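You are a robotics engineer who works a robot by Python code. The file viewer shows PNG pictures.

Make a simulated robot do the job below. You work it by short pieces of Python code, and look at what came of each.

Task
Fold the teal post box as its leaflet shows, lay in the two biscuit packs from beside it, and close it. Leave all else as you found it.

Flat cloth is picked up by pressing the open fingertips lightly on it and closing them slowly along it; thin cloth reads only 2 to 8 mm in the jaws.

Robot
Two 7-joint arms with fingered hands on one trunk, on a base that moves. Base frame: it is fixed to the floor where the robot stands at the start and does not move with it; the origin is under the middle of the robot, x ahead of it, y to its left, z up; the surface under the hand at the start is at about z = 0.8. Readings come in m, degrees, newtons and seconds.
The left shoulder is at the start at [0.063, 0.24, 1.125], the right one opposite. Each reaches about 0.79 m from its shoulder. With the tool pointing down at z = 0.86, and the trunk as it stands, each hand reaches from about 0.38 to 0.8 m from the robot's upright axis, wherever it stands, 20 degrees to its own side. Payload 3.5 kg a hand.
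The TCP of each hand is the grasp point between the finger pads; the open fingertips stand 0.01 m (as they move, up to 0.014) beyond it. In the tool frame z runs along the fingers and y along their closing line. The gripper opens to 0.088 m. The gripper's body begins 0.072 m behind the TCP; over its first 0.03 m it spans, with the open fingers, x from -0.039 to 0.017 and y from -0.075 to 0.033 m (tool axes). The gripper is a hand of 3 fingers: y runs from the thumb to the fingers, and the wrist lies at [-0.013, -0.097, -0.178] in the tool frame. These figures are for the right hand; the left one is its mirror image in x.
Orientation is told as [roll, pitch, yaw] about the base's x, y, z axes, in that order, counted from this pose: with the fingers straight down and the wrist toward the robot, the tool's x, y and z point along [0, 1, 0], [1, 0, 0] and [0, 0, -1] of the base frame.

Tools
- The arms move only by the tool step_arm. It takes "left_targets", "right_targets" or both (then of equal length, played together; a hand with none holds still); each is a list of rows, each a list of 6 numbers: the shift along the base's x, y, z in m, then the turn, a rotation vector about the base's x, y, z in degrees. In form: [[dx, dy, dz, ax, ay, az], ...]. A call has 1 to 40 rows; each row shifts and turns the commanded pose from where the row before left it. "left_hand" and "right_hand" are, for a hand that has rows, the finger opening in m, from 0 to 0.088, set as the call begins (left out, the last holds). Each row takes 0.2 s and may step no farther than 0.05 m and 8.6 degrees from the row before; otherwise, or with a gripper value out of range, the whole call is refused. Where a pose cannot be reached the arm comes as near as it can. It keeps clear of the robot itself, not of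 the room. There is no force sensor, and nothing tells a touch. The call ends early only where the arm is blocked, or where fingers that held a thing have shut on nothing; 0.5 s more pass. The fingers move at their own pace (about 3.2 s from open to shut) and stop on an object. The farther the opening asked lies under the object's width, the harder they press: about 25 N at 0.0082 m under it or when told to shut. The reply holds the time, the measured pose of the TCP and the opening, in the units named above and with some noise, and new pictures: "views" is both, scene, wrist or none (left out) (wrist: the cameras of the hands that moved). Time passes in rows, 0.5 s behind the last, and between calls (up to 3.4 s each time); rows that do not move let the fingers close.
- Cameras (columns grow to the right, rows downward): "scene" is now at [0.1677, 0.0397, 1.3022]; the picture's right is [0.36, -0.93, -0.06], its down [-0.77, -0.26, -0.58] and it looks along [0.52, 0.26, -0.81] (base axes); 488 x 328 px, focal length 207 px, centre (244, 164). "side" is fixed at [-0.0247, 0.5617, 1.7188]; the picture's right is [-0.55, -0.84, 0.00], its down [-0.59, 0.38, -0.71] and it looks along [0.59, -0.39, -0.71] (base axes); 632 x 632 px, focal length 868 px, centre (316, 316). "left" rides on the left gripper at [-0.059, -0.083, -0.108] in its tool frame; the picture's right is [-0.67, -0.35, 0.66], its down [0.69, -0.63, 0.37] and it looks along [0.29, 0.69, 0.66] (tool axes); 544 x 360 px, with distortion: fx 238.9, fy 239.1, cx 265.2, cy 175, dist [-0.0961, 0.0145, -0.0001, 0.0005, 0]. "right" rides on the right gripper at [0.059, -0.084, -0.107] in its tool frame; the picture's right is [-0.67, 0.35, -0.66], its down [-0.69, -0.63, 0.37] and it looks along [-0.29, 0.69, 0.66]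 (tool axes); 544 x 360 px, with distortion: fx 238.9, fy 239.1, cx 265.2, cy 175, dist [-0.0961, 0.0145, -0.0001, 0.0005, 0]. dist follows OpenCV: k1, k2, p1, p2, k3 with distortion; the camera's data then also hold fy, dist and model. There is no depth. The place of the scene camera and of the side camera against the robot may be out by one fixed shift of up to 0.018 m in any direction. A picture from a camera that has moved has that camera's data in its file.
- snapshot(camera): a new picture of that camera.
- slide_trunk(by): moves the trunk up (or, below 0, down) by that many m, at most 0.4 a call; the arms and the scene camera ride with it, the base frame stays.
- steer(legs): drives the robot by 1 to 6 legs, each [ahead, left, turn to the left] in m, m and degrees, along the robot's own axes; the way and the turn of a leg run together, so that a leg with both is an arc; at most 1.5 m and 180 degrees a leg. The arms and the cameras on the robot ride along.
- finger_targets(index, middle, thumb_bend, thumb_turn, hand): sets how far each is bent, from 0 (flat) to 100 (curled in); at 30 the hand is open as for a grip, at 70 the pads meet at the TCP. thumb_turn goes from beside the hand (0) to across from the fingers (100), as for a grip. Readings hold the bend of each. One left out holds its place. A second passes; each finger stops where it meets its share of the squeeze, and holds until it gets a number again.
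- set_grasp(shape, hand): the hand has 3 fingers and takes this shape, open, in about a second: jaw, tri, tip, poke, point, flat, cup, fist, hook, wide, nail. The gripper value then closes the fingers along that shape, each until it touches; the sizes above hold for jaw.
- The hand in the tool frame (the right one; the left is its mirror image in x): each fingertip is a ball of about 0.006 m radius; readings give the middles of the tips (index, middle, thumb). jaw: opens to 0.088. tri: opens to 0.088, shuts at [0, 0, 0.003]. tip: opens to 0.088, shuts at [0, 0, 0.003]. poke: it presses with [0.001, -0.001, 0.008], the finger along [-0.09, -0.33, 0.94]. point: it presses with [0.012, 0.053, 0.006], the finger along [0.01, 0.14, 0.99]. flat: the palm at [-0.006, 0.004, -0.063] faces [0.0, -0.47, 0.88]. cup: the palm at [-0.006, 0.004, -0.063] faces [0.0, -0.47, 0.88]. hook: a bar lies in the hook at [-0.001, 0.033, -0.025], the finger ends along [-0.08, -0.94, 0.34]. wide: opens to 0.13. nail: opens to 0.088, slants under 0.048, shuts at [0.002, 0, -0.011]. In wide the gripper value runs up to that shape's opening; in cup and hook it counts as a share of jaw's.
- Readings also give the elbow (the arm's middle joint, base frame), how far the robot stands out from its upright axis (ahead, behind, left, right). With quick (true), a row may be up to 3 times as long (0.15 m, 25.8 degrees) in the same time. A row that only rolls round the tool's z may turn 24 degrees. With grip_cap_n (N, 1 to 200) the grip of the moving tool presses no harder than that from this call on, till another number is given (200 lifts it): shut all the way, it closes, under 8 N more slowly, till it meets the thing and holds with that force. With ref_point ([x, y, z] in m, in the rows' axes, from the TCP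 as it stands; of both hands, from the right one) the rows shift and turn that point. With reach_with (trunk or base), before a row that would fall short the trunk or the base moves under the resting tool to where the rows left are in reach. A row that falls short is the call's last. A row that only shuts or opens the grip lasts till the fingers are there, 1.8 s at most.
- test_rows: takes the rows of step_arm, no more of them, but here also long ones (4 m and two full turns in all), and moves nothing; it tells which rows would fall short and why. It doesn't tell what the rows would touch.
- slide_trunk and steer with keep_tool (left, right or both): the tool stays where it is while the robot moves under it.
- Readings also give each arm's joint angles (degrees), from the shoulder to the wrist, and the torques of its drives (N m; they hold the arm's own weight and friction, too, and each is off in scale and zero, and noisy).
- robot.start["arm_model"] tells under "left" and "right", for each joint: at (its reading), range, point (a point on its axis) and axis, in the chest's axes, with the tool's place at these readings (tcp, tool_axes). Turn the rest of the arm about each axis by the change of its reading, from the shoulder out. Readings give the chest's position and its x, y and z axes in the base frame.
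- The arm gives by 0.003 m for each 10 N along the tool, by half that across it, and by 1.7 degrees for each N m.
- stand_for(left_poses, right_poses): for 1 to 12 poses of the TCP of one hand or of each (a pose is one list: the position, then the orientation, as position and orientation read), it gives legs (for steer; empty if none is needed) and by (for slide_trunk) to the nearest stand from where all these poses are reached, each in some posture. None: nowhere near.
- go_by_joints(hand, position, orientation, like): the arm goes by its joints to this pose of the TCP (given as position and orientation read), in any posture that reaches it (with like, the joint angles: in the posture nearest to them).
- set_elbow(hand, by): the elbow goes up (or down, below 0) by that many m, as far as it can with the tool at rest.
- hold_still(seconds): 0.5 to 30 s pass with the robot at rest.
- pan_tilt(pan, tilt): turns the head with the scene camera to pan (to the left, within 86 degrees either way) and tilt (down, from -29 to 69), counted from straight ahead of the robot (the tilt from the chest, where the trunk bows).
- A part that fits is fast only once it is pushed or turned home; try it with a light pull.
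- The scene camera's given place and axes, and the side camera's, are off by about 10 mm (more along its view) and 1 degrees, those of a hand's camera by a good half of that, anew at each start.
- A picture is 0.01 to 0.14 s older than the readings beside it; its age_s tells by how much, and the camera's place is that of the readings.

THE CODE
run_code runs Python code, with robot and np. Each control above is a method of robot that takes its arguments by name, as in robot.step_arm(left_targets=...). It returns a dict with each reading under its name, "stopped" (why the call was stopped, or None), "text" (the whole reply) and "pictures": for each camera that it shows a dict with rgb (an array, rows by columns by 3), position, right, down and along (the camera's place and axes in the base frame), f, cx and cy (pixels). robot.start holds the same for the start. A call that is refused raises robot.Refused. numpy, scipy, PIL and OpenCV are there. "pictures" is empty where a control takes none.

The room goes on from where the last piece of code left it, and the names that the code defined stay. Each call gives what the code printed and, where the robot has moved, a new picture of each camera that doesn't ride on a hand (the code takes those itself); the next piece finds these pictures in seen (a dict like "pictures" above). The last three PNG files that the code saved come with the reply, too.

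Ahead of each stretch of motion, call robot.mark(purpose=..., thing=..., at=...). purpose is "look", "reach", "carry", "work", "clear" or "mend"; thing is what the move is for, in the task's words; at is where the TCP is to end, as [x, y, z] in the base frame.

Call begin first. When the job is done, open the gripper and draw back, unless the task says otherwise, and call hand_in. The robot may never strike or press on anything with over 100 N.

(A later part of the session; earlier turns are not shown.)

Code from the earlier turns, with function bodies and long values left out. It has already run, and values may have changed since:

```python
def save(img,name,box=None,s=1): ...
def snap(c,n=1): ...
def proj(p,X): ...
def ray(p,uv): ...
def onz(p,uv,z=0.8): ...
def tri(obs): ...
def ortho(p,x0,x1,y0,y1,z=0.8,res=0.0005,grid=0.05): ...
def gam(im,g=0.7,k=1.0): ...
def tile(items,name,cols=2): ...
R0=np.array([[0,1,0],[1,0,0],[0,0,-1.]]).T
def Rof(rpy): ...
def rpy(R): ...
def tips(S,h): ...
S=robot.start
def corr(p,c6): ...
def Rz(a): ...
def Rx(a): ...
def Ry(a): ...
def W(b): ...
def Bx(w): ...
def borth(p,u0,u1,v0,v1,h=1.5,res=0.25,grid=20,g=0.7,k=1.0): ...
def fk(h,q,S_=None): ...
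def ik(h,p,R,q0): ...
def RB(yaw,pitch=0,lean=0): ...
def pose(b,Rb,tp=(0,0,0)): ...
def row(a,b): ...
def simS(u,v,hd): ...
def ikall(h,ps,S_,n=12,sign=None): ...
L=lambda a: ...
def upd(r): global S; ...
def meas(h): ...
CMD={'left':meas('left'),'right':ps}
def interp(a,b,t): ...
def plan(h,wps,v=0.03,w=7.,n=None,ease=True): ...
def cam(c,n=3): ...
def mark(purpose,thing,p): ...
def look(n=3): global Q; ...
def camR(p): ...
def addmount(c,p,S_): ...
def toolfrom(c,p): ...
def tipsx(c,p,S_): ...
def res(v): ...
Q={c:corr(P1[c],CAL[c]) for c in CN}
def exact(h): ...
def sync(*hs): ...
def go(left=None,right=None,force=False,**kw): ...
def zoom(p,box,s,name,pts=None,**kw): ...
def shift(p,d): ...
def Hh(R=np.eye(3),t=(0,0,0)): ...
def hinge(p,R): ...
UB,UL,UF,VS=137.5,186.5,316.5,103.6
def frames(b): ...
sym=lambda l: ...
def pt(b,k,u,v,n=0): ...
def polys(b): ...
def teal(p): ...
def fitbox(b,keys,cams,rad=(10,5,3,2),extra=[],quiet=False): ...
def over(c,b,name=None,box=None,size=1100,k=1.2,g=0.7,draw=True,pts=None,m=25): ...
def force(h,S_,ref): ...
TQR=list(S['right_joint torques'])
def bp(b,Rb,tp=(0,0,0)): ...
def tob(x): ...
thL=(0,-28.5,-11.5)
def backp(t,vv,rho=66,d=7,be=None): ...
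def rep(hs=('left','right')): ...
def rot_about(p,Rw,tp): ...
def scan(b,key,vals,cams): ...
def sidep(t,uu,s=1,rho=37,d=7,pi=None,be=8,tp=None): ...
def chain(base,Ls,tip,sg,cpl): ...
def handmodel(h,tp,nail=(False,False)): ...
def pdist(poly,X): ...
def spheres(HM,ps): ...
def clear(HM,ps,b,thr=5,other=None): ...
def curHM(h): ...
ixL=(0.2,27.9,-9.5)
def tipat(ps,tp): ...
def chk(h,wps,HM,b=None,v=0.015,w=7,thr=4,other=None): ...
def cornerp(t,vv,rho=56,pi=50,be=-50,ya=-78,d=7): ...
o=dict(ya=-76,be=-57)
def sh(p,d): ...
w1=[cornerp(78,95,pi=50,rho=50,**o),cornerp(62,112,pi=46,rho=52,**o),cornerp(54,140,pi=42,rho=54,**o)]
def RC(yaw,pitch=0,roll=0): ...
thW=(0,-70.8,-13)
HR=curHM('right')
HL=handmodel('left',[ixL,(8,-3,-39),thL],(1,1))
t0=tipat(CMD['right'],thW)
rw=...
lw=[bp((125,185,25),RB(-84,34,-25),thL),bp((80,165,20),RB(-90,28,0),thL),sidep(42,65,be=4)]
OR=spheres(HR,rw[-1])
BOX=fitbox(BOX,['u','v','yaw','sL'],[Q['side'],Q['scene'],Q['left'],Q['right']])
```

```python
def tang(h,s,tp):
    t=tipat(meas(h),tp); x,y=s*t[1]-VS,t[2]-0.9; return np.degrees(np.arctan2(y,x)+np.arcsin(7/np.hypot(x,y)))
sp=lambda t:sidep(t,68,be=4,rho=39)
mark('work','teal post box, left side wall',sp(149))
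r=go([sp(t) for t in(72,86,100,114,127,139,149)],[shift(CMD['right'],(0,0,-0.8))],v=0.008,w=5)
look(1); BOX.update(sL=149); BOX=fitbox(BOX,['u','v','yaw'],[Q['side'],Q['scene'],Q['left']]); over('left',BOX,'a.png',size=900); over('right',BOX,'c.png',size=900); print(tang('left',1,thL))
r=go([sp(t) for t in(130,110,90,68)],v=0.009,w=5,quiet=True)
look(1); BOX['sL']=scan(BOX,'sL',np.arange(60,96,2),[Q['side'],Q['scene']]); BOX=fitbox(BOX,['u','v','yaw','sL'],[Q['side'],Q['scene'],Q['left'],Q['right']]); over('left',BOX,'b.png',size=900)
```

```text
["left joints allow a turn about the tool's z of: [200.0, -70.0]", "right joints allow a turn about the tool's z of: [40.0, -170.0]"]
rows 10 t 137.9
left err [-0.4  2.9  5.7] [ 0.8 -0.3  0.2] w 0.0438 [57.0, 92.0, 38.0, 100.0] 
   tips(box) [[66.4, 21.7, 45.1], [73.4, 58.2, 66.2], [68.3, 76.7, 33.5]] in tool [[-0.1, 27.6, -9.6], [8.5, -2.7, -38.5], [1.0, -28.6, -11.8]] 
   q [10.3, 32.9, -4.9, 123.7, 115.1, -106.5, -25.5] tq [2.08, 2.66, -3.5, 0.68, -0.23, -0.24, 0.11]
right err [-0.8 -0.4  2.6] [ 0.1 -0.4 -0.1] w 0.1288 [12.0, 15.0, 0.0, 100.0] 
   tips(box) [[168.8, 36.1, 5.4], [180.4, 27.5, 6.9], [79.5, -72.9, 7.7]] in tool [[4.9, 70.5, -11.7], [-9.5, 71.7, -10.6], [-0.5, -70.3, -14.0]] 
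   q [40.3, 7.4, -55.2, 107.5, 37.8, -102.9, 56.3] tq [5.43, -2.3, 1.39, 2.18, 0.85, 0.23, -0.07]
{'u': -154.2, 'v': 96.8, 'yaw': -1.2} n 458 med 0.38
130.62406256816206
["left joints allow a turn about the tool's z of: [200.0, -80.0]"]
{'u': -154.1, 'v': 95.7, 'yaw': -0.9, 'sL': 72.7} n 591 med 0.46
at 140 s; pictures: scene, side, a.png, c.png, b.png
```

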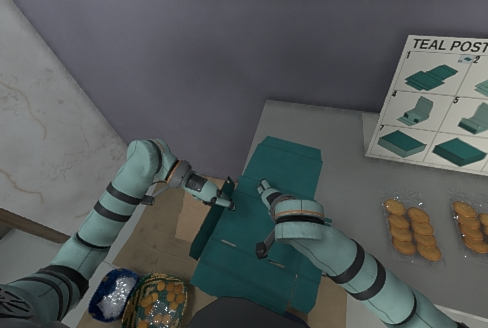

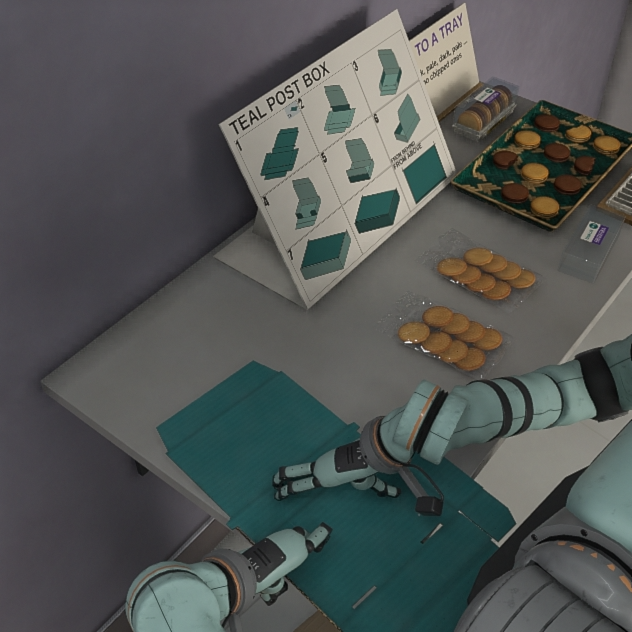

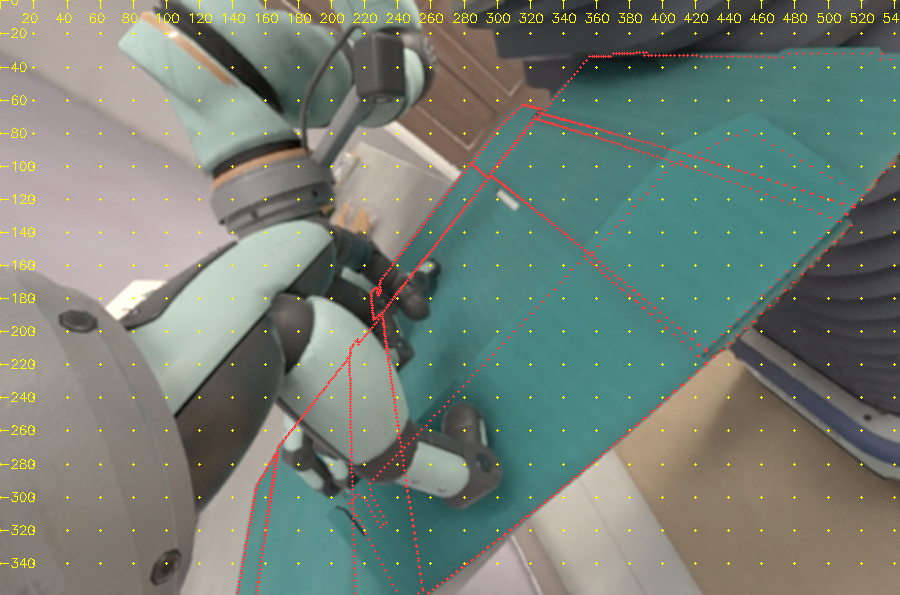

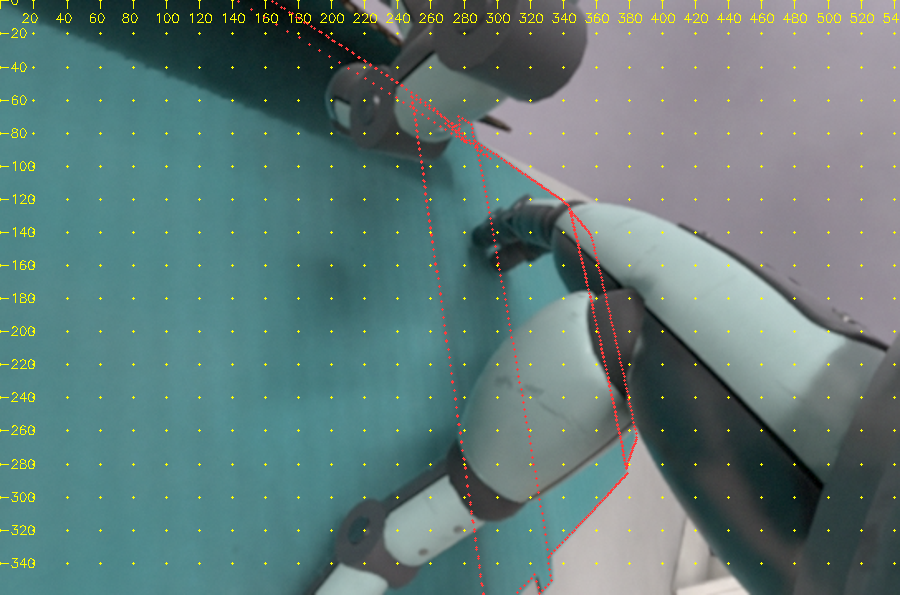

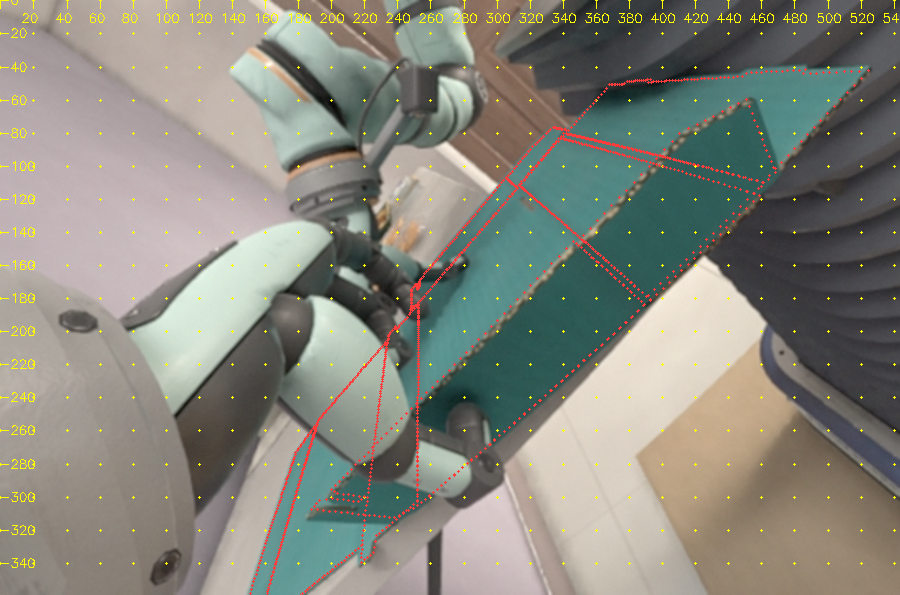

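```python
TQL=[5.2,5.6,2.9,2.6,0.6,0.15,0.12]
mark('work','teal post box, left side wall',sp(127))
r=go([sp(t) for t in(86,100,114,127)],v=0.007,w=5); print(force('left',S,TQL))
look(1); BOX.update(sL=127); BOX=fitbox(BOX,['u','v','yaw'],[Q['side'],Q['scene'],Q['left']]); print(tang('left',1,thL)); over('right',BOX,'c.png',box=(150,0,400,160),size=900)
r=upd(robot.hold_still(seconds=25)); print(force('left',S,TQL))
r=go([sp(t) for t in(110,90,70)],v=0.009,w=5,quiet=True)
look(1); BOX['sL']=scan(BOX,'sL',np.arange(60,100,2),[Q['side'],Q['scene']]); BOX=fitbox(BOX,['u','v','yaw','sL'],[Q['side'],Q['scene'],Q['left'],Q['right']]); over('left',BOX,'b.png',size=900)
```

```text
["left joints allow a turn about the tool's z of: [200.0, -70.0]"]
rows 8 t 142.2
left err [ 0.2  1.3 -1.1] [-0.   0.4  0. ] w 0.0434 [57.0, 92.0, 38.0, 100.0] 
   tips(box) [[67.2, 32.8, 49.6], [74.6, 70.2, 68.9], [67.0, 87.2, 34.2]] in tool [[-0.1, 27.6, -9.6], [8.5, -2.7, -38.5], [-1.3, -28.9, -10.7]] 
   q [8.7, 32.1, -2.8, 123.8, 115.6, -104.7, -25.8] tq [5.33, 4.43, 2.46, 2.68, 0.54, 0.24, 0.07]
[-1.3039  3.2891  1.4407]
{'u': -153.9, 'v': 97.0, 'yaw': -1.2} n 462 med 0.52
128.33125719671736
[-1.077   1.7314  1.3784]
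["left joints allow a turn about the tool's z of: [200.0, -80.0]"]
{'u': -154.0, 'v': 96.2, 'yaw': -1.1, 'sL': 78.4} n 547 med 0.36
at 169 s; pictures: scene, side, c.png, b.png
```

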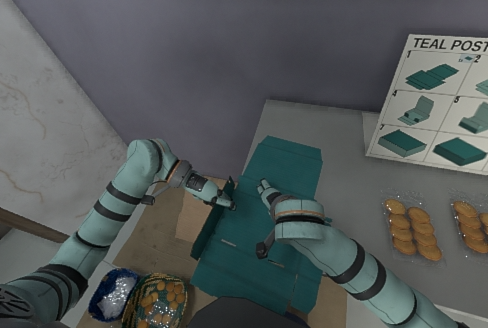

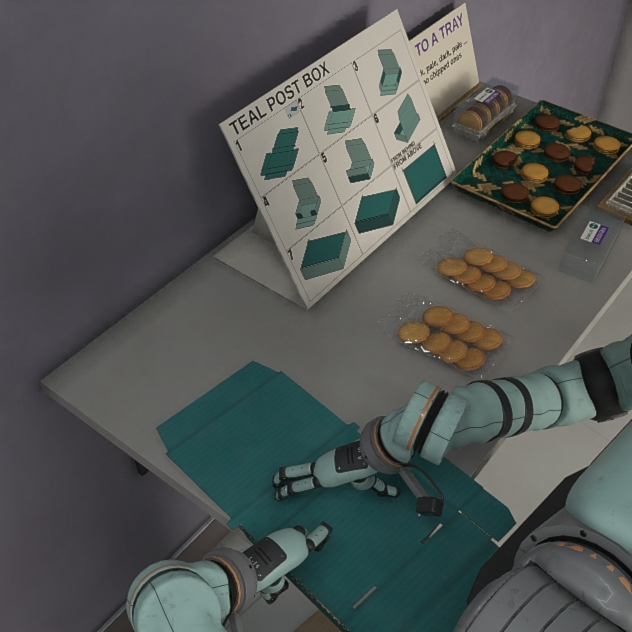

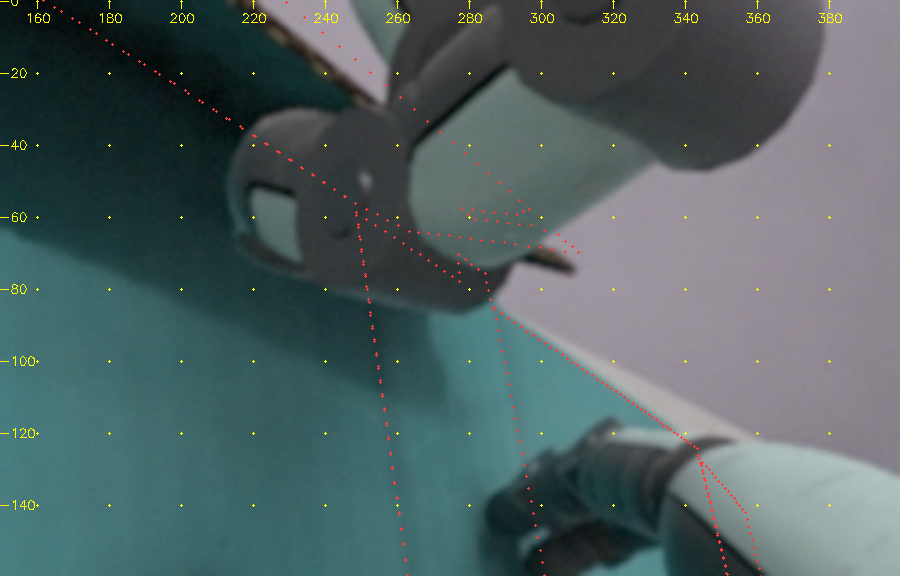

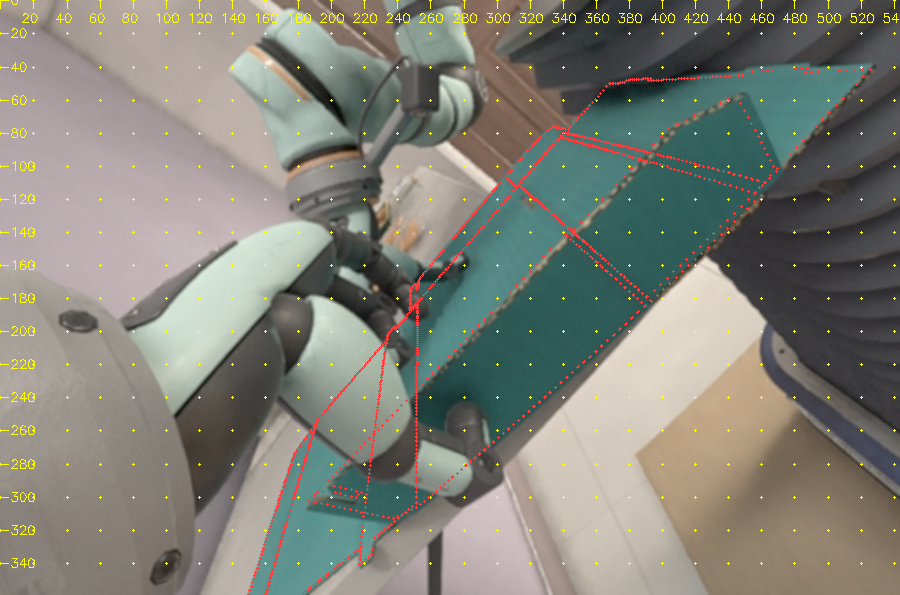

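```python
thR=thL; ixR=(0,28,-9.5)
HLw=handmodel('left',[(-5,71,-12),(9,71,-11),thW]); HRn=handmodel('right',[ixR,(-8,-3,-39),thR],(1,1))
hold=bp((78,52,5.3),RC(-50,0,8),thW); OL=spheres(HLw,hold)
print('holder',clear(HLw,hold,dict(BOX,back=0)))
spr=lambda t,uu,rho=39:sidep(t,uu,s=-1,be=0,rho=rho)
for t,uu in((-5,10),(20,10),(60,15),(90,35),(127,50)): print(t,clear(HRn,spr(t,uu),dict(BOX,back=0,sR=max(t,0)),other=OL))
lw=[bp((68,138,58),RB(-90,20,4),thL),bp((100,50,80),RC(-58,8,8))]
rw=[sh(CMD['right'],(-3,0,12)),bp((95,-45,45),RC(60,12,-8)),bp((10,-150,45),RC(90,25,0))]
go(lw,rw,test=True,v=0.02)
n=max(plan('left',lw,0.02),plan('right',rw,0.02))
for a_,b_ in zip(plan('left',lw,0.02,7,n),plan('right',rw,0.02,7,n)): print(clear(HL,a_,dict(BOX,back=35),other=spheres(HR,b_)),clear(HR,b_,dict(BOX,back=35)))
print(clear(HLw,lw[-1],dict(BOX,back=35),other=spheres(HR,rw[-1])))
go(lw+[hold],rw+[bp((10,-163,-10.5),RB(90,35),thR),spr(-5,10),spr(60,15),spr(127,50)],test=True)
```

```text
holder ['index17/back+ -4', 'index/TABLE -2', 'middle17/back+ -3', 'middle17/lid+ 4', 'middle/TABLE -1', 'thumb11/base+ -2', 'thumb/TABLE -1']
-5 ['thumb11/sR- 4']
20 ['thumb11/sR- 0', 'thumb11/eR- 4']
60 ['thumb11/sR- 0']
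90 ['thumb11/sR- 0']
127 ['thumb11/sR- 0']
13 every row is in reach
left fingertips at the last pose, as now bent (base frame): [[0.446, 0.263, 0.892], [0.425, 0.291, 0.917], [0.408, 0.304, 0.885]]
right fingertips at the last pose, as now bent (base frame): [[0.364, 0.125, 0.887], [0.377, 0.129, 0.886], [0.395, 0.0, 0.829]]
[] ['index14/back+ -7', 'index/TABLE 4', 'middle11/back- -7', 'middle11/lid- -2', 'middle/TABLE 5', 'thumb11/base+ 5']
[] ['index17/back+ 1', 'middle17/back+ -5', 'middle16/lid+ 3']
[] []
[] []
[] []
[] []
[] []
[] []
[] []
[] []
[] []
[] []
[] []
[]
17 every row is in reach
left fingertips at the last pose, as now bent (base frame): [[0.484, 0.22, 0.801], [0.462, 0.242, 0.831], [0.44, 0.254, 0.802]]
right fingertips at the last pose, as now bent (base frame): [[0.383, 0.231, 0.866], [0.396, 0.235, 0.866], [0.415, 0.099, 0.827]]
at 169 s; pictures: scene, side
```

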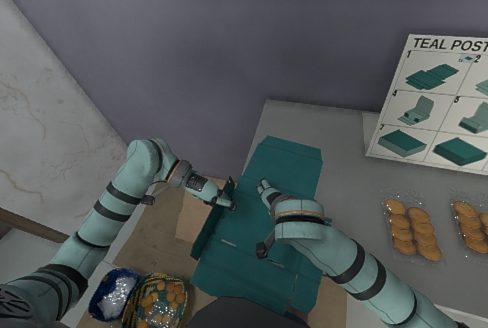

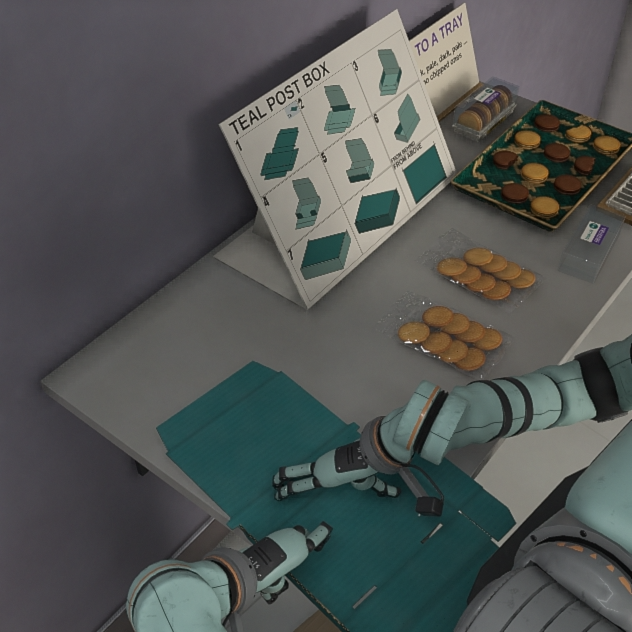

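```python
def trot(p,Rt,tp):
    c=p[0]+p[1]@np.array(tp)/1000; R=p[1]@Rt; return c-R@np.array(tp)/1000,R
def tpitch(p,a,tp): return trot(p,R0.T@Ry(-a)@R0,tp)
rw[0]=sh(tpitch(CMD['right'],12,thW),(0,0,3))
mark('reach','teal post box, right side wall',bp((10,-163,-10.5),RB(90,35),thR))
r=go(lw,rw,v=0.018,w=5,quiet=True)
r=upd(robot.set_grasp(shape='wide',hand='left')); r=upd(robot.set_grasp(shape='nail',hand='right')); rep()
look(1); BOX['back']=scan(BOX,'back',np.arange(0,60,2),[Q['side'],Q['scene']]); BOX=fitbox(BOX,['u','v','yaw','back','sL'],[Q['side'],Q['scene'],Q['left'],Q['right']]); over('right',BOX,'b.png',size=900)
```

```text
["left joints allow a turn about the tool's z of: [260.0, -10.0]", "right joints allow a turn about the tool's z of: [30.0, -220.0]"]
left err [ 0.   0.1 -0.2] [-0.1  0.2  0.2] w 0.1294 [13.0, 15.0, 0.0, 100.0] 
   tips(box) [[129.7, -12.9, 100.6], [142.6, -5.0, 101.2], [61.4, 110.5, 83.1]] in tool [[-5.6, 71.4, -11.9], [9.5, 71.4, -10.5], [0.0, -70.6, -13.3]] 
   q [12.7, 31.4, -6.7, 140.9, 82.6, -103.8, 14.7] tq [5.49, 4.27, 2.35, 2.36, 0.14, 0.14, 0.12]
right err [ 0.5 -1.1  0.5] [ 0.2 -0.3  0.1] w 0.0834 [30.0, 91.0, 33.0, 97.0] 
   tips(box) [[10.5, -104.6, 64.7], [18.8, -168.2, 76.9], [10.6, -197.5, 22.9]] in tool [[-0.2, 50.3, 2.4], [-8.4, -2.1, -35.7], [0.2, -51.6, 0.7]] 
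   q [37.3, 63.3, -60.5, 136.1, 84.4, -30.8, -20.4] tq [6.08, 4.65, 3.88, 3.0, 0.22, 0.36, 0.02]
{'u': -154.2, 'v': 96.0, 'yaw': -0.9, 'back': 2.5, 'sL': 76.2} n 556 med 0.43
at 175 s; pictures: scene, side, b.png
```

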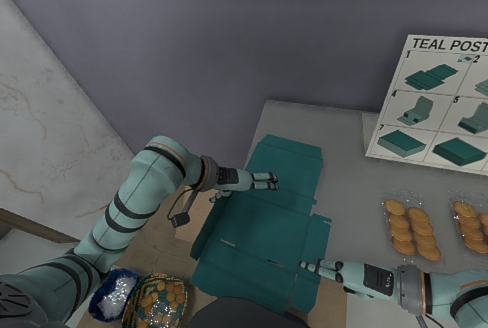

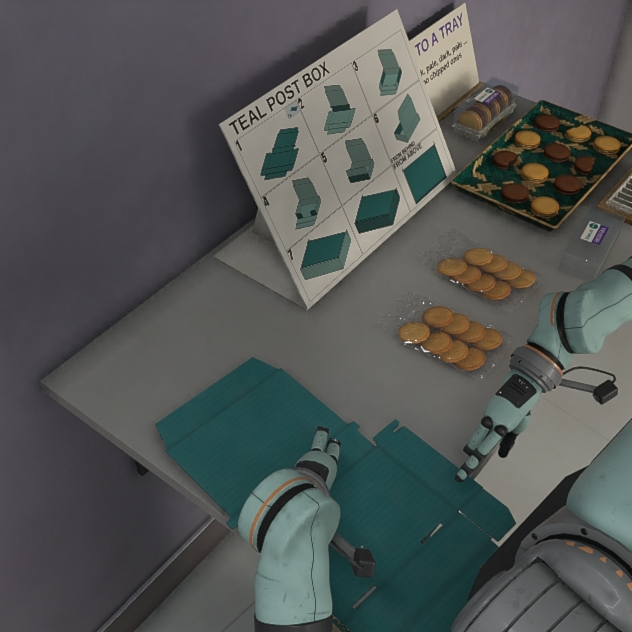

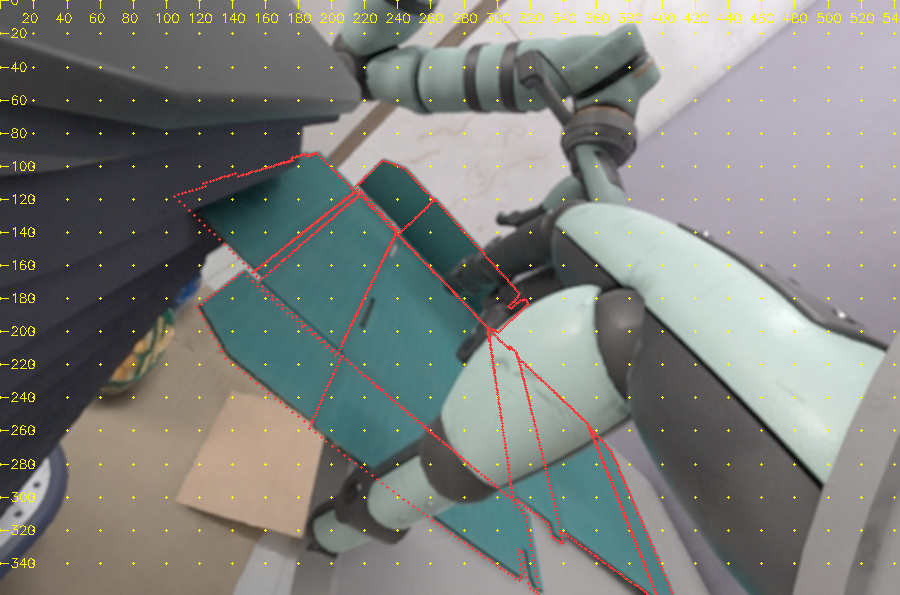

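```python
TQL=list(S['left_joint torques'])
hold=bp((78,52,4.8),RC(-50,0,8),thW)
rt=bp((10,-166,-8),RB(90,35),thR)
r=go([bp((72,58,60),RC(-52,3,8),thW),sh(hold,(0,0,14)),sh(hold,(0,0,5)),hold],[bp((10,-172,15),RB(90,31),thR),rt],rh=0.044,v=0.008,w=4); print(force('left',S,TQL))
look(1); BOX['back']=0; BOX=fitbox(BOX,['u','v','yaw','sL'],[Q['side'],Q['scene'],Q['left'],Q['right']]); over('right',BOX,'b.png',size=1100)
```

```text
["left joints allow a turn about the tool's z of: [280.0, -70.0]", "right joints allow a turn about the tool's z of: [10.0, -310.0]"]
rows 18 t 179.2
left err [-0.2 -0.2  1.5] [-0.4 -0.3  0.2] w 0.1297 [12.0, 15.0, 0.0, 100.0] 
   tips(box) [[165.1, -60.4, 5.0], [176.7, -51.5, 7.0], [77.6, 51.6, 6.0]] in tool [[-5.6, 71.4, -11.9], [9.1, 72.1, -11.8], [0.0, -70.6, -13.3]] 
   q [14.9, 21.6, -24.1, 127.7, 54.7, -99.2, 18.9] tq [3.87, 2.23, 0.71, 1.18, 0.01, -0.48, 0.06]
right err [0.2 0.1 0.6] [-0.2 -0.2  0.1] w 0.0435 [57.0, 93.0, 38.0, 100.0] 
   tips(box) [[9.1, -119.7, 25.0], [18.5, -160.4, 30.0], [9.8, -165.6, -6.7]] in tool [[1.0, 27.9, -11.6], [-8.4, -2.7, -38.9], [0.5, -27.9, -11.8]] 
   q [27.4, 55.8, -59.4, 124.1, 110.3, -25.7, -60.8] tq [5.35, 4.34, 3.38, 3.61, 0.19, 0.22, 0.07]
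[-0.1719  4.4759  5.6305]
{'u': -153.5, 'v': 95.9, 'yaw': -1.0, 'sL': 75.0} n 540 med 0.46
at 179 s; pictures: scene, side, b.png
```

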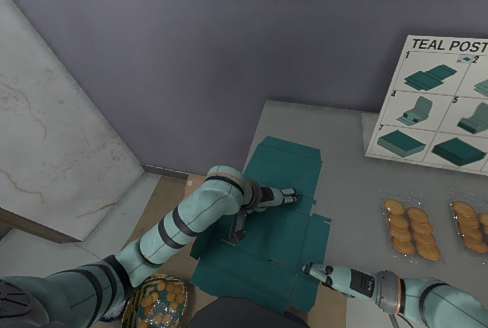

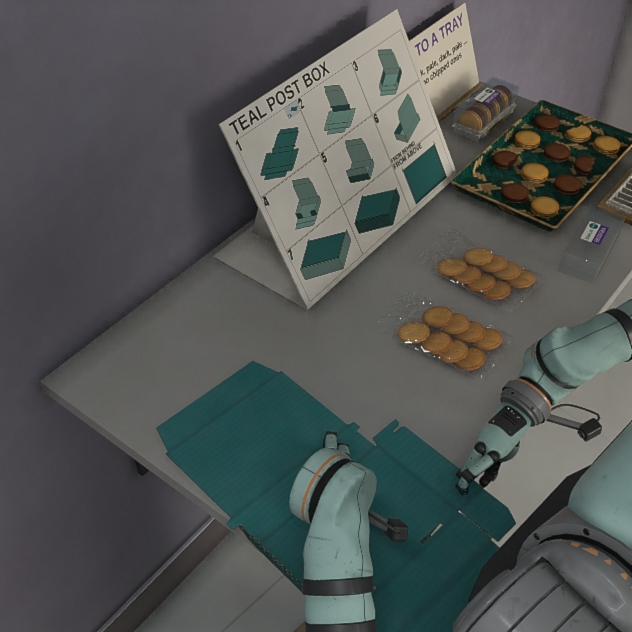

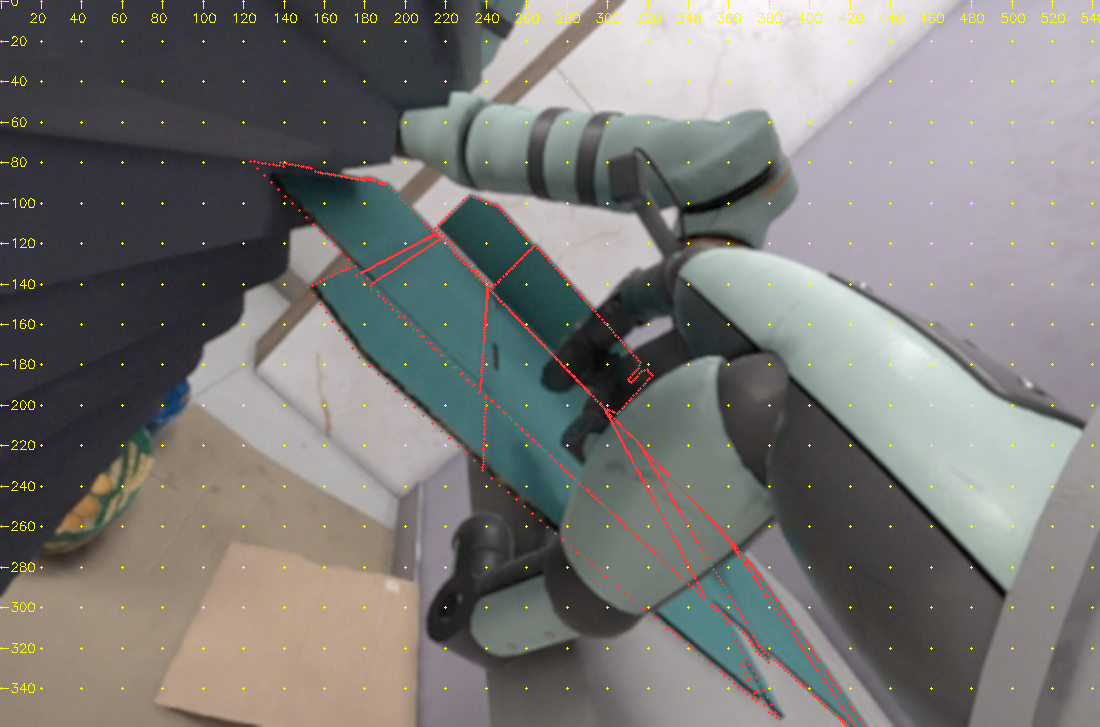

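```python
b_=fitbox(BOX,['u','v','yaw','sL'],[Q['side']]); SIDE179=Q['side']
mark('work','teal post box, right side wall',spr(127,55))
r=go(right=[bp((9,-162,-10.5),RB(90,35),thR),spr(-5,9)]+[spr(t,uu) for t,uu in((10,9),(25,12),(40,30),(55,48),(70,55),(85,55),(100,55),(112,55),(123,55))],v=0.007,w=4)
look(1); BOX.update(sR=123); BOX=fitbox(BOX,['u','v','yaw'],[Q['side'],Q['scene']]); print(tang('right',-1,thR)); over('right',BOX,'b.png',size=900); over('left',BOX,'a.png',size=900)
```

```text
{'u': -153.6, 'v': 95.5, 'yaw': -1.0, 'sL': 69.1} n 174 med 0.17
["right joints allow a turn about the tool's z of: [100.0, -210.0]"]
rows 23 t 184.3
right err [0.1 0.1 2. ] [ 0.1 -0.2  0.1] w 0.0443 [57.0, 93.0, 38.0, 100.0] 
   tips(box) [[54.0, -34.4, 56.3], [63.4, -71.7, 73.3], [54.3, -87.4, 40.0]] in tool [[1.0, 27.9, -11.6], [-8.4, -2.7, -38.9], [0.9, -27.6, -11.9]] 
   q [53.2, 41.7, -65.9, 122.8, 72.9, -46.8, 6.2] tq [8.44, 1.86, 4.81, 2.92, -0.01, 0.63, -0.02]
{'u': -153.5, 'v': 95.3, 'yaw': -0.8} n 381 med 0.42
120.42068802310705
at 184 s; pictures: scene, side, b.png, a.png
```

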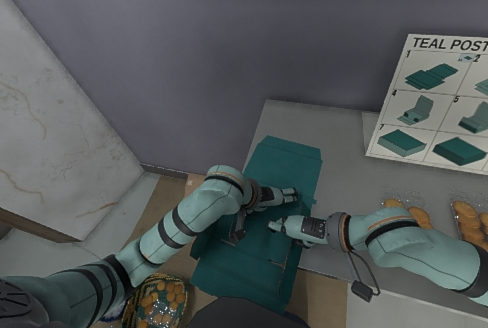

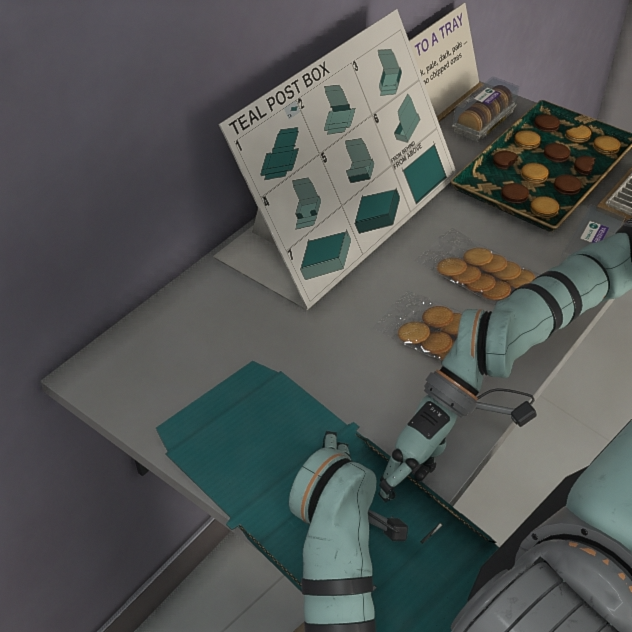

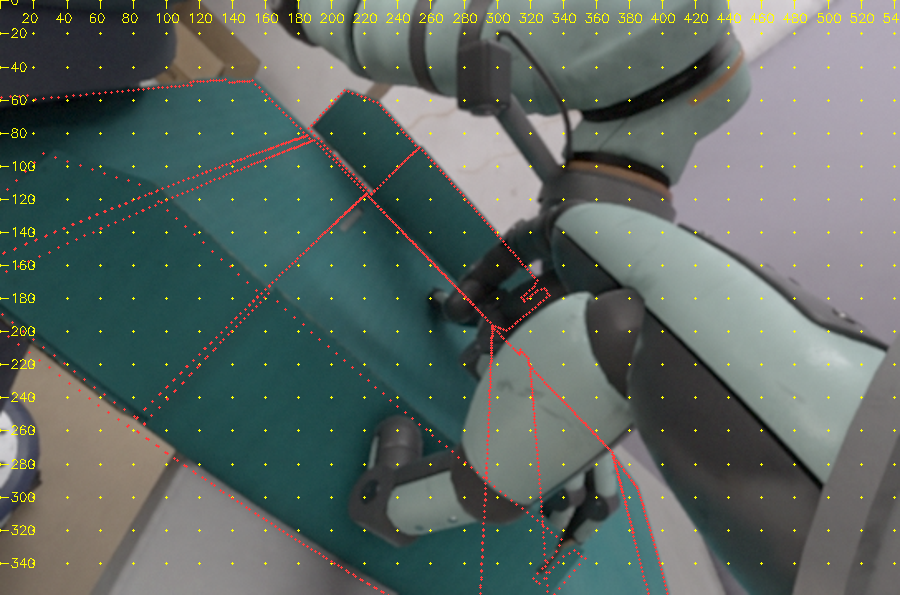

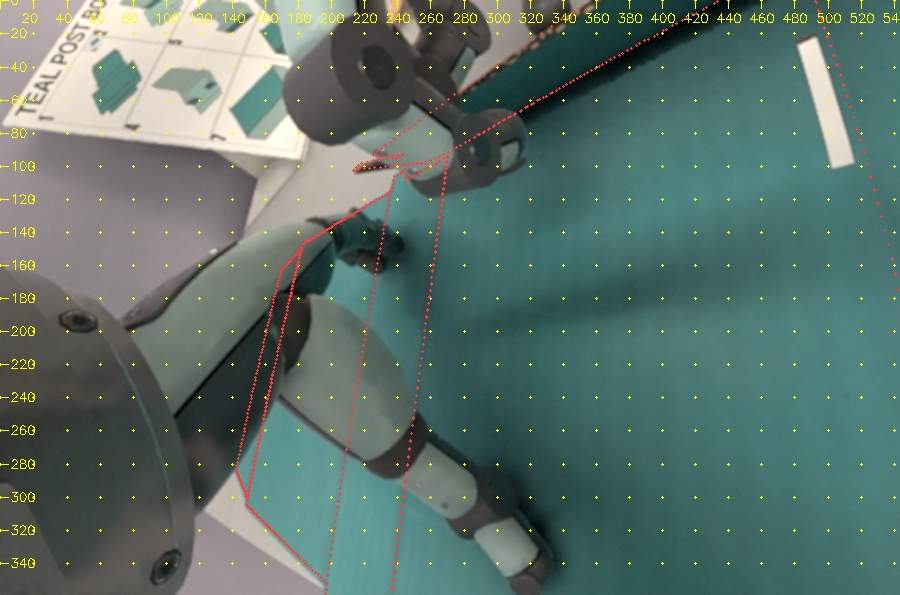

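```python
TQR=list(S['right_joint torques'])
rt=sh(spr(127,55),(0,21,-1))
mark('work','teal post box, right side wall',rt)
r=go([sh(CMD['left'],(0,21,0))],[rt],v=0.004); print(force('right',S,TQR))
look(2); BOX.update(sR=127,v=115); BOX=fitbox(BOX,['u','v','yaw'],[Q['side'],Q['scene']]); print(tang('right',-1,thR)); Qa=Q
r=upd(robot.hold_still(seconds=30)); r=upd(robot.hold_still(seconds=30)); print(force('right',S,TQR))
look(2); BOX=fitbox(BOX,['u','v','yaw'],[Q['side'],Q['scene']]); print(tang('right',-1,thR))
tile([(Qa['right'],(170,40,290,130),5),(Q['right'],(170,40,290,130),5),(Qa['side'],(200,510,300,600),5),(Q['side'],(200,510,300,600),5)],'a.png'); over('left',BOX,'b.png',size=900)
```

```text
["left joints allow a turn about the tool's z of: [190.0, -60.0]", "right joints allow a turn about the tool's z of: [90.0, -200.0]"]
rows 8 t 186.3
left err [ 0.1 -1.8  2.9] [-0.4 -0.4  0. ] w 0.1297 [13.0, 15.0, 0.0, 100.0] 
   tips(box) [[165.2, -38.8, 6.5], [176.0, -31.0, 8.3], [77.4, 71.7, 7.4]] in tool [[-3.9, 70.4, -11.6], [9.5, 71.4, -11.5], [0.0, -70.6, -13.3]] 
   q [13.3, 23.7, -21.1, 128.8, 57.6, -98.4, 16.6] tq [3.26, 4.2, 1.19, 0.47, -0.4, -0.84, 0.1]
right err [-1.3 -0.8  0.6] [ 0.5 -0.2  0. ] w 0.0438 [57.0, 93.0, 38.0, 100.0] 
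   tips(box) [[52.6, -11.8, 52.5], [62.0, -49.1, 69.4], [53.3, -65.6, 34.9]] in tool [[1.0, 27.9, -11.6], [-8.4, -2.7, -38.9], [0.4, -28.7, -10.9]] 
   q [54.0, 37.0, -66.6, 119.9, 70.6, -48.1, 8.5] tq [8.66, 1.38, 4.48, 2.96, 0.09, 0.65, -0.09]
[ 0.1632 -1.403   0.5717]
{'u': -153.7, 'v': 115.3, 'yaw': -1.5} n 374 med 0.37
128.13499589926144
[ 0.5876 -1.1718  0.1342]
{'u': -153.7, 'v': 116.6, 'yaw': -1.5} n 370 med 0.32
126.63420115724423
at 246 s; pictures: scene, side, a.png, b.png
```

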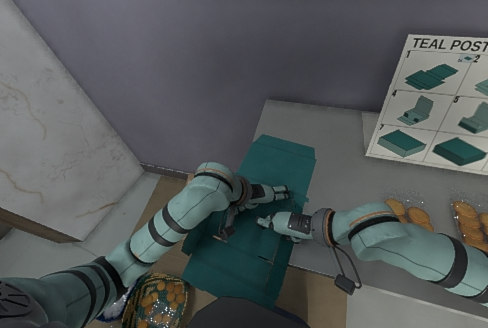

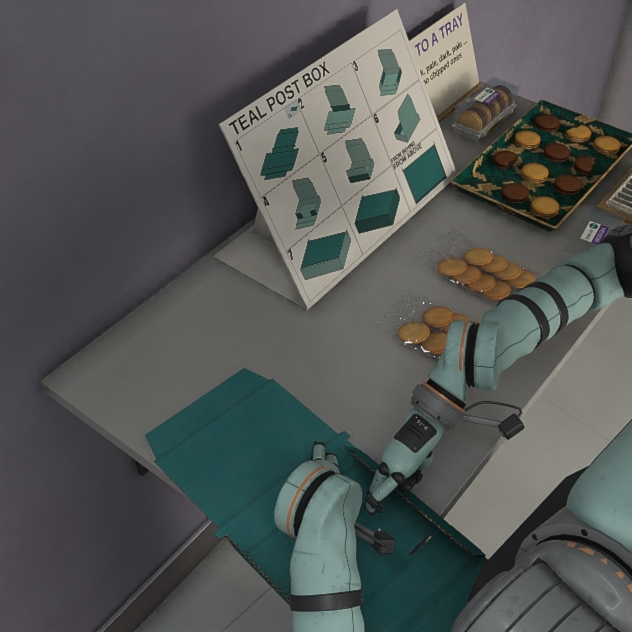

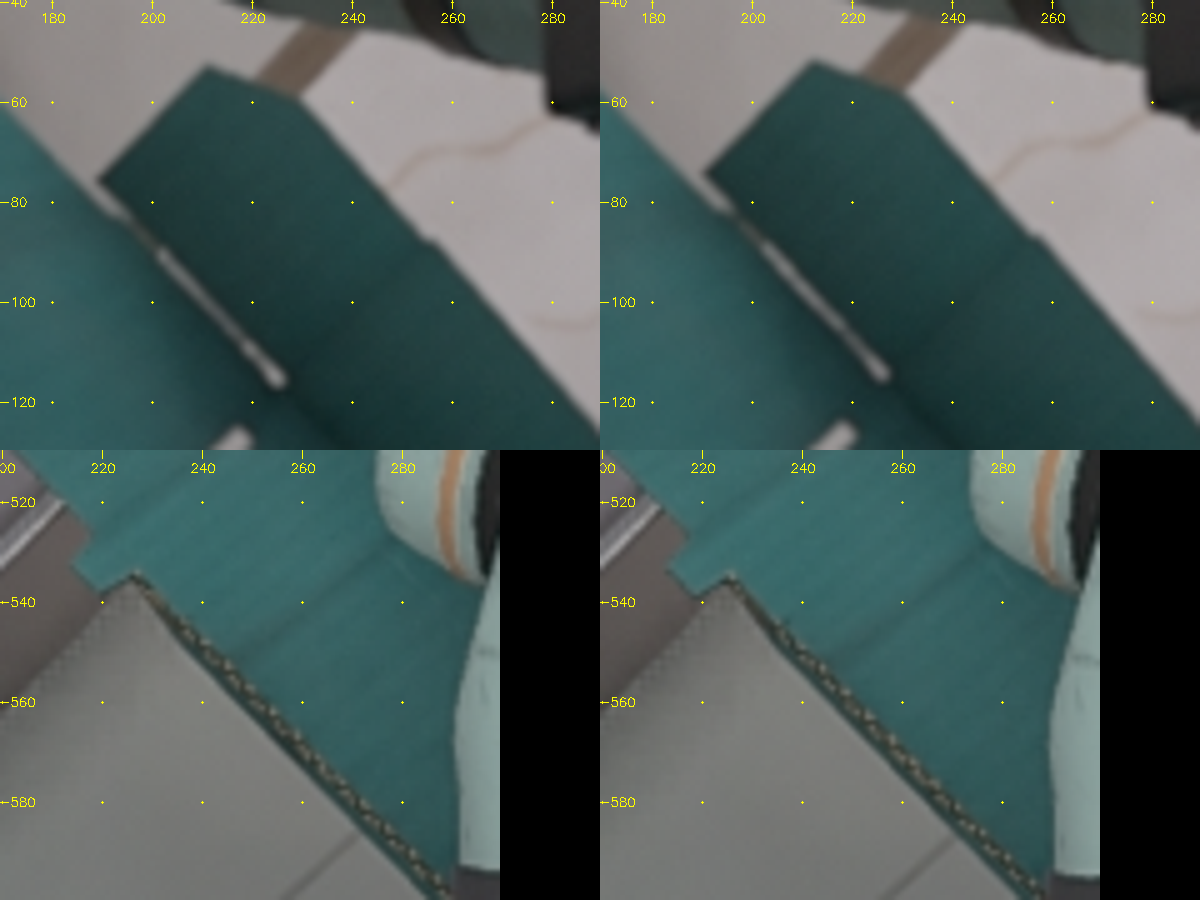

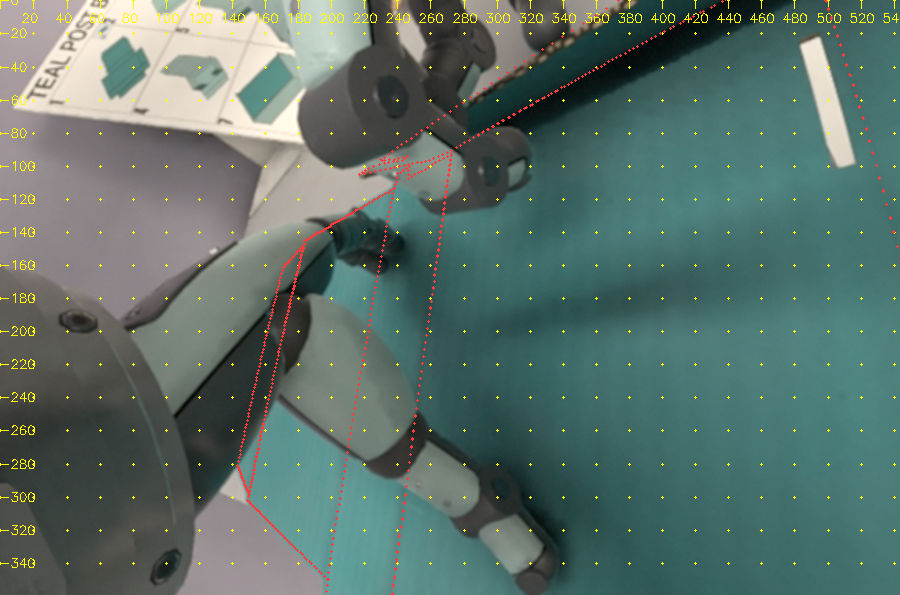

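```python
mark('clear','teal post box, right side wall',spr(62,55))
r=go(right=[spr(t,55) for t in(110,90,75,62)],v=0.008,w=4,quiet=True)
look(2); BOX['sR']=scan(BOX,'sR',np.arange(56,104,2),[Q['side']]); BOX=fitbox(BOX,['u','v','yaw','sR','sL'],[Q['side'],Q['scene']]); over('right',BOX,'b.png',size=900); over('side',BOX,'a.png',size=1100)
```

```text
["right joints allow a turn about the tool's z of: [100.0, -330.0]"]
{'u': -153.9, 'v': 117.6, 'yaw': -1.7, 'sR': 76.5, 'sL': 79.1} n 324 med 0.33
at 248 s; pictures: scene, side, b.png, a.png
```

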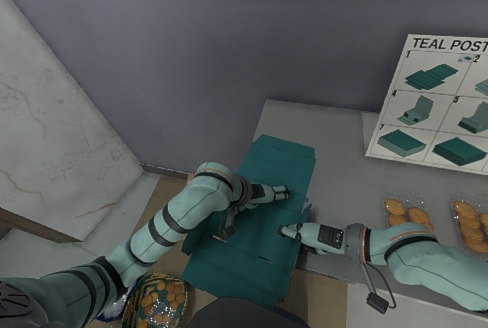

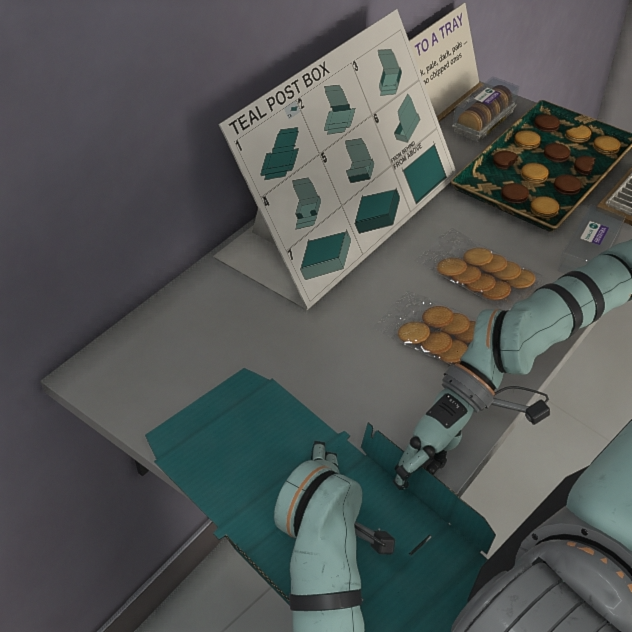

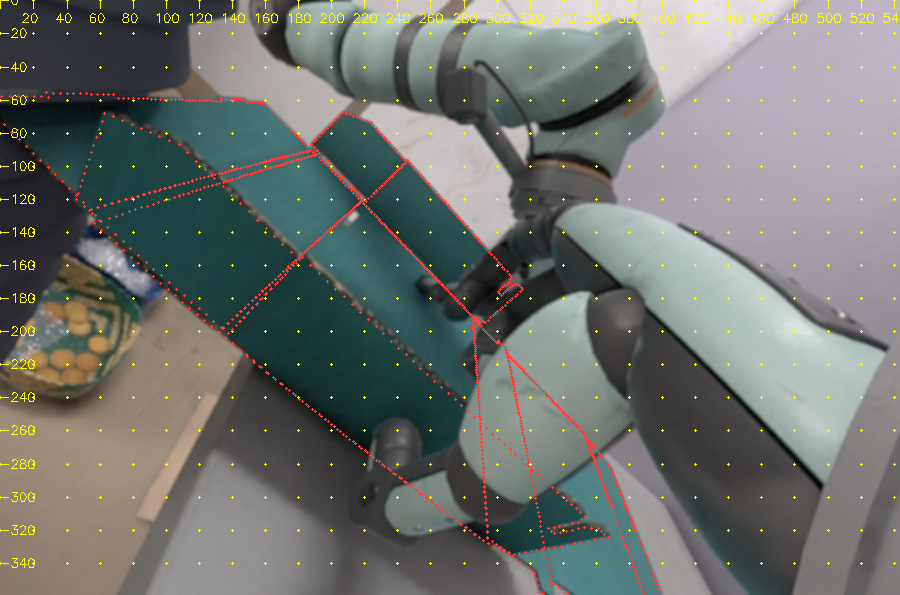

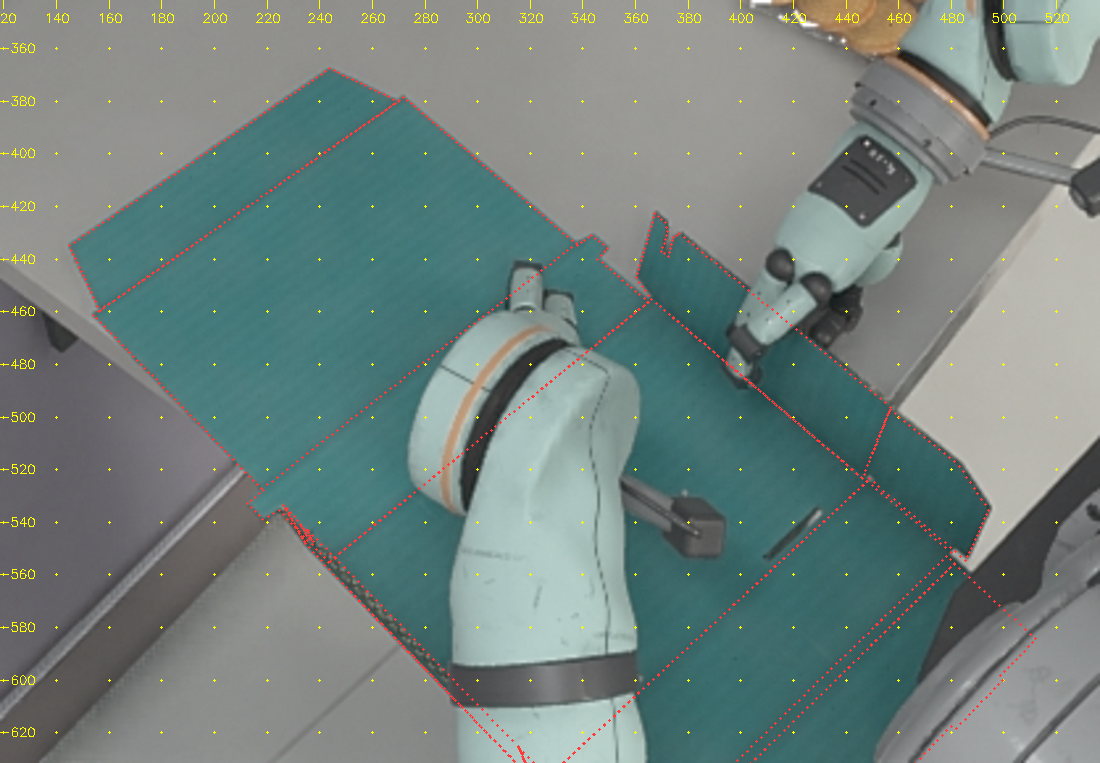

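```python
def jawtips(h,w):
    y=w/2+6; z=np.interp(w,[0,40,70,88,110,130],[3,5,4,2,-4,-12]); mx=1 if h=='right' else -1
    return np.array([(5*mx,y,z),(-9*mx,y,z+1),(0,-y,z-1)])
def HJ(h,w): return handmodel(h,jawtips(h,w))
tL=jawtips('left',60)[2]; HL=HJ('left',60); HR=HJ('right',88); iR=jawtips('right',88)[0]
def backp(t,vv,rho=72,d=7,be=None,pi=45):
    a=np.radians(t); be=np.interp(t,[0,45,90],[0,12,42]) if be is None else be
    return bp((UB+rho*np.cos(a)+d*np.sin(a),vv,0.9+rho*np.sin(a)-d*np.cos(a)),RB(-90,pi,be),tL)
rhold=bp((72,-31,6),RC(90,-16,-5),iR); OR=spheres(HR,rhold)
print(tipat(rhold,jawtips('right',88)[2]),clear(HR,rhold,dict(BOX,back=90)))
for t,vv in((-3,94.5),(5,94),(15,92),(30,90),(45,89),(60,89),(75,89),(90,89)): print(t,clear(HL,backp(t,vv),dict(BOX,back=max(t,0),lid=0),other=OR))
lw=[sh(CMD['left'],(0,0,25)),bp((140,45,70),RC(-60,10,6)),bp((200,128,60),RB(-85,32,0),tL),bp((210,122,10),RB(-90,45,0),tL),bp((210,115,-12),RB(-90,45,0),tL)]
chk('left',lw,HJ('left',95),dict(BOX,back=3)); chk('left',lw,HL,dict(BOX,back=3))
rw=[sh(bp((68,-33,6),RC(90,-8,-5),iR),(0,0,22)),sh(rhold,(0,0,6)),rhold]
chk('right',rw,HR)
go(lw+[backp(0,94),backp(45,89),backp(90,89)],rw,test=True)
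```

```text
[  74.5 -126.9   34.9] ['index17/base+ -2', 'index/TABLE 0', 'middle17/base+ -1', 'middle/TABLE 0', 'thumb7/sR- -3']
-3 ['thumb8/lid- -4', 'thumb/TABLE -0']
5 ['thumb9/lid- -6', 'thumb/TABLE -1']
15 ['thumb9/lid- -6']
30 ['thumb8/lid+ -6']
45 ['thumb8/lid+ -7']
60 ['thumb8/lid+ -7']
75 ['thumb8/lid- -7']
90 ['thumb7/lid+ -7']
  left 1 / 20 ['index15/back+ -7', 'index/TABLE -9', 'middle15/back+ -6', 'middle/TABLE -9', 'thumb10/base+ -6', 'thumb/TABLE -8']
  left 2 / 20 ['index17/back+ -1', 'index/TABLE 1', 'middle17/back+ -1', 'middle/TABLE 2', 'thumb11/base+ 1', 'thumb/TABLE 3']
  left 10 / 20 ['thumb11/sL+ 4']
  left 1 / 20 ['index14/base- 1', 'index14/back- -7', 'index/TABLE -14', 'middle14/back- -7', 'middle/TABLE -13', 'thumb9/base+ -6', 'thumb/TABLE -12']
  left 2 / 20 ['index17/base+ 1', 'index17/back+ -5', 'index/TABLE -3', 'middle17/back+ -5', 'middle/TABLE -2', 'thumb11/base+ -3', 'thumb/TABLE -1']
  right 7 / 8 ['thumb8/sR- -0']
  right 8 / 8 ['index17/base+ -2', 'index/TABLE 0', 'middle17/base+ -1', 'middle/TABLE 0', 'thumb7/sR- -3']
21 every row is in reach
left fingertips at the last pose, as now bent (base frame): [[0.412, 0.276, 0.932], [0.422, 0.277, 0.942], [0.46, 0.388, 0.861]]
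right fingertips at the last pose, as now bent (base frame): [[0.418, 0.2, 0.825], [0.428, 0.18, 0.861], [0.428, 0.147, 0.84]]
at 248 s; pictures: scene, side
```

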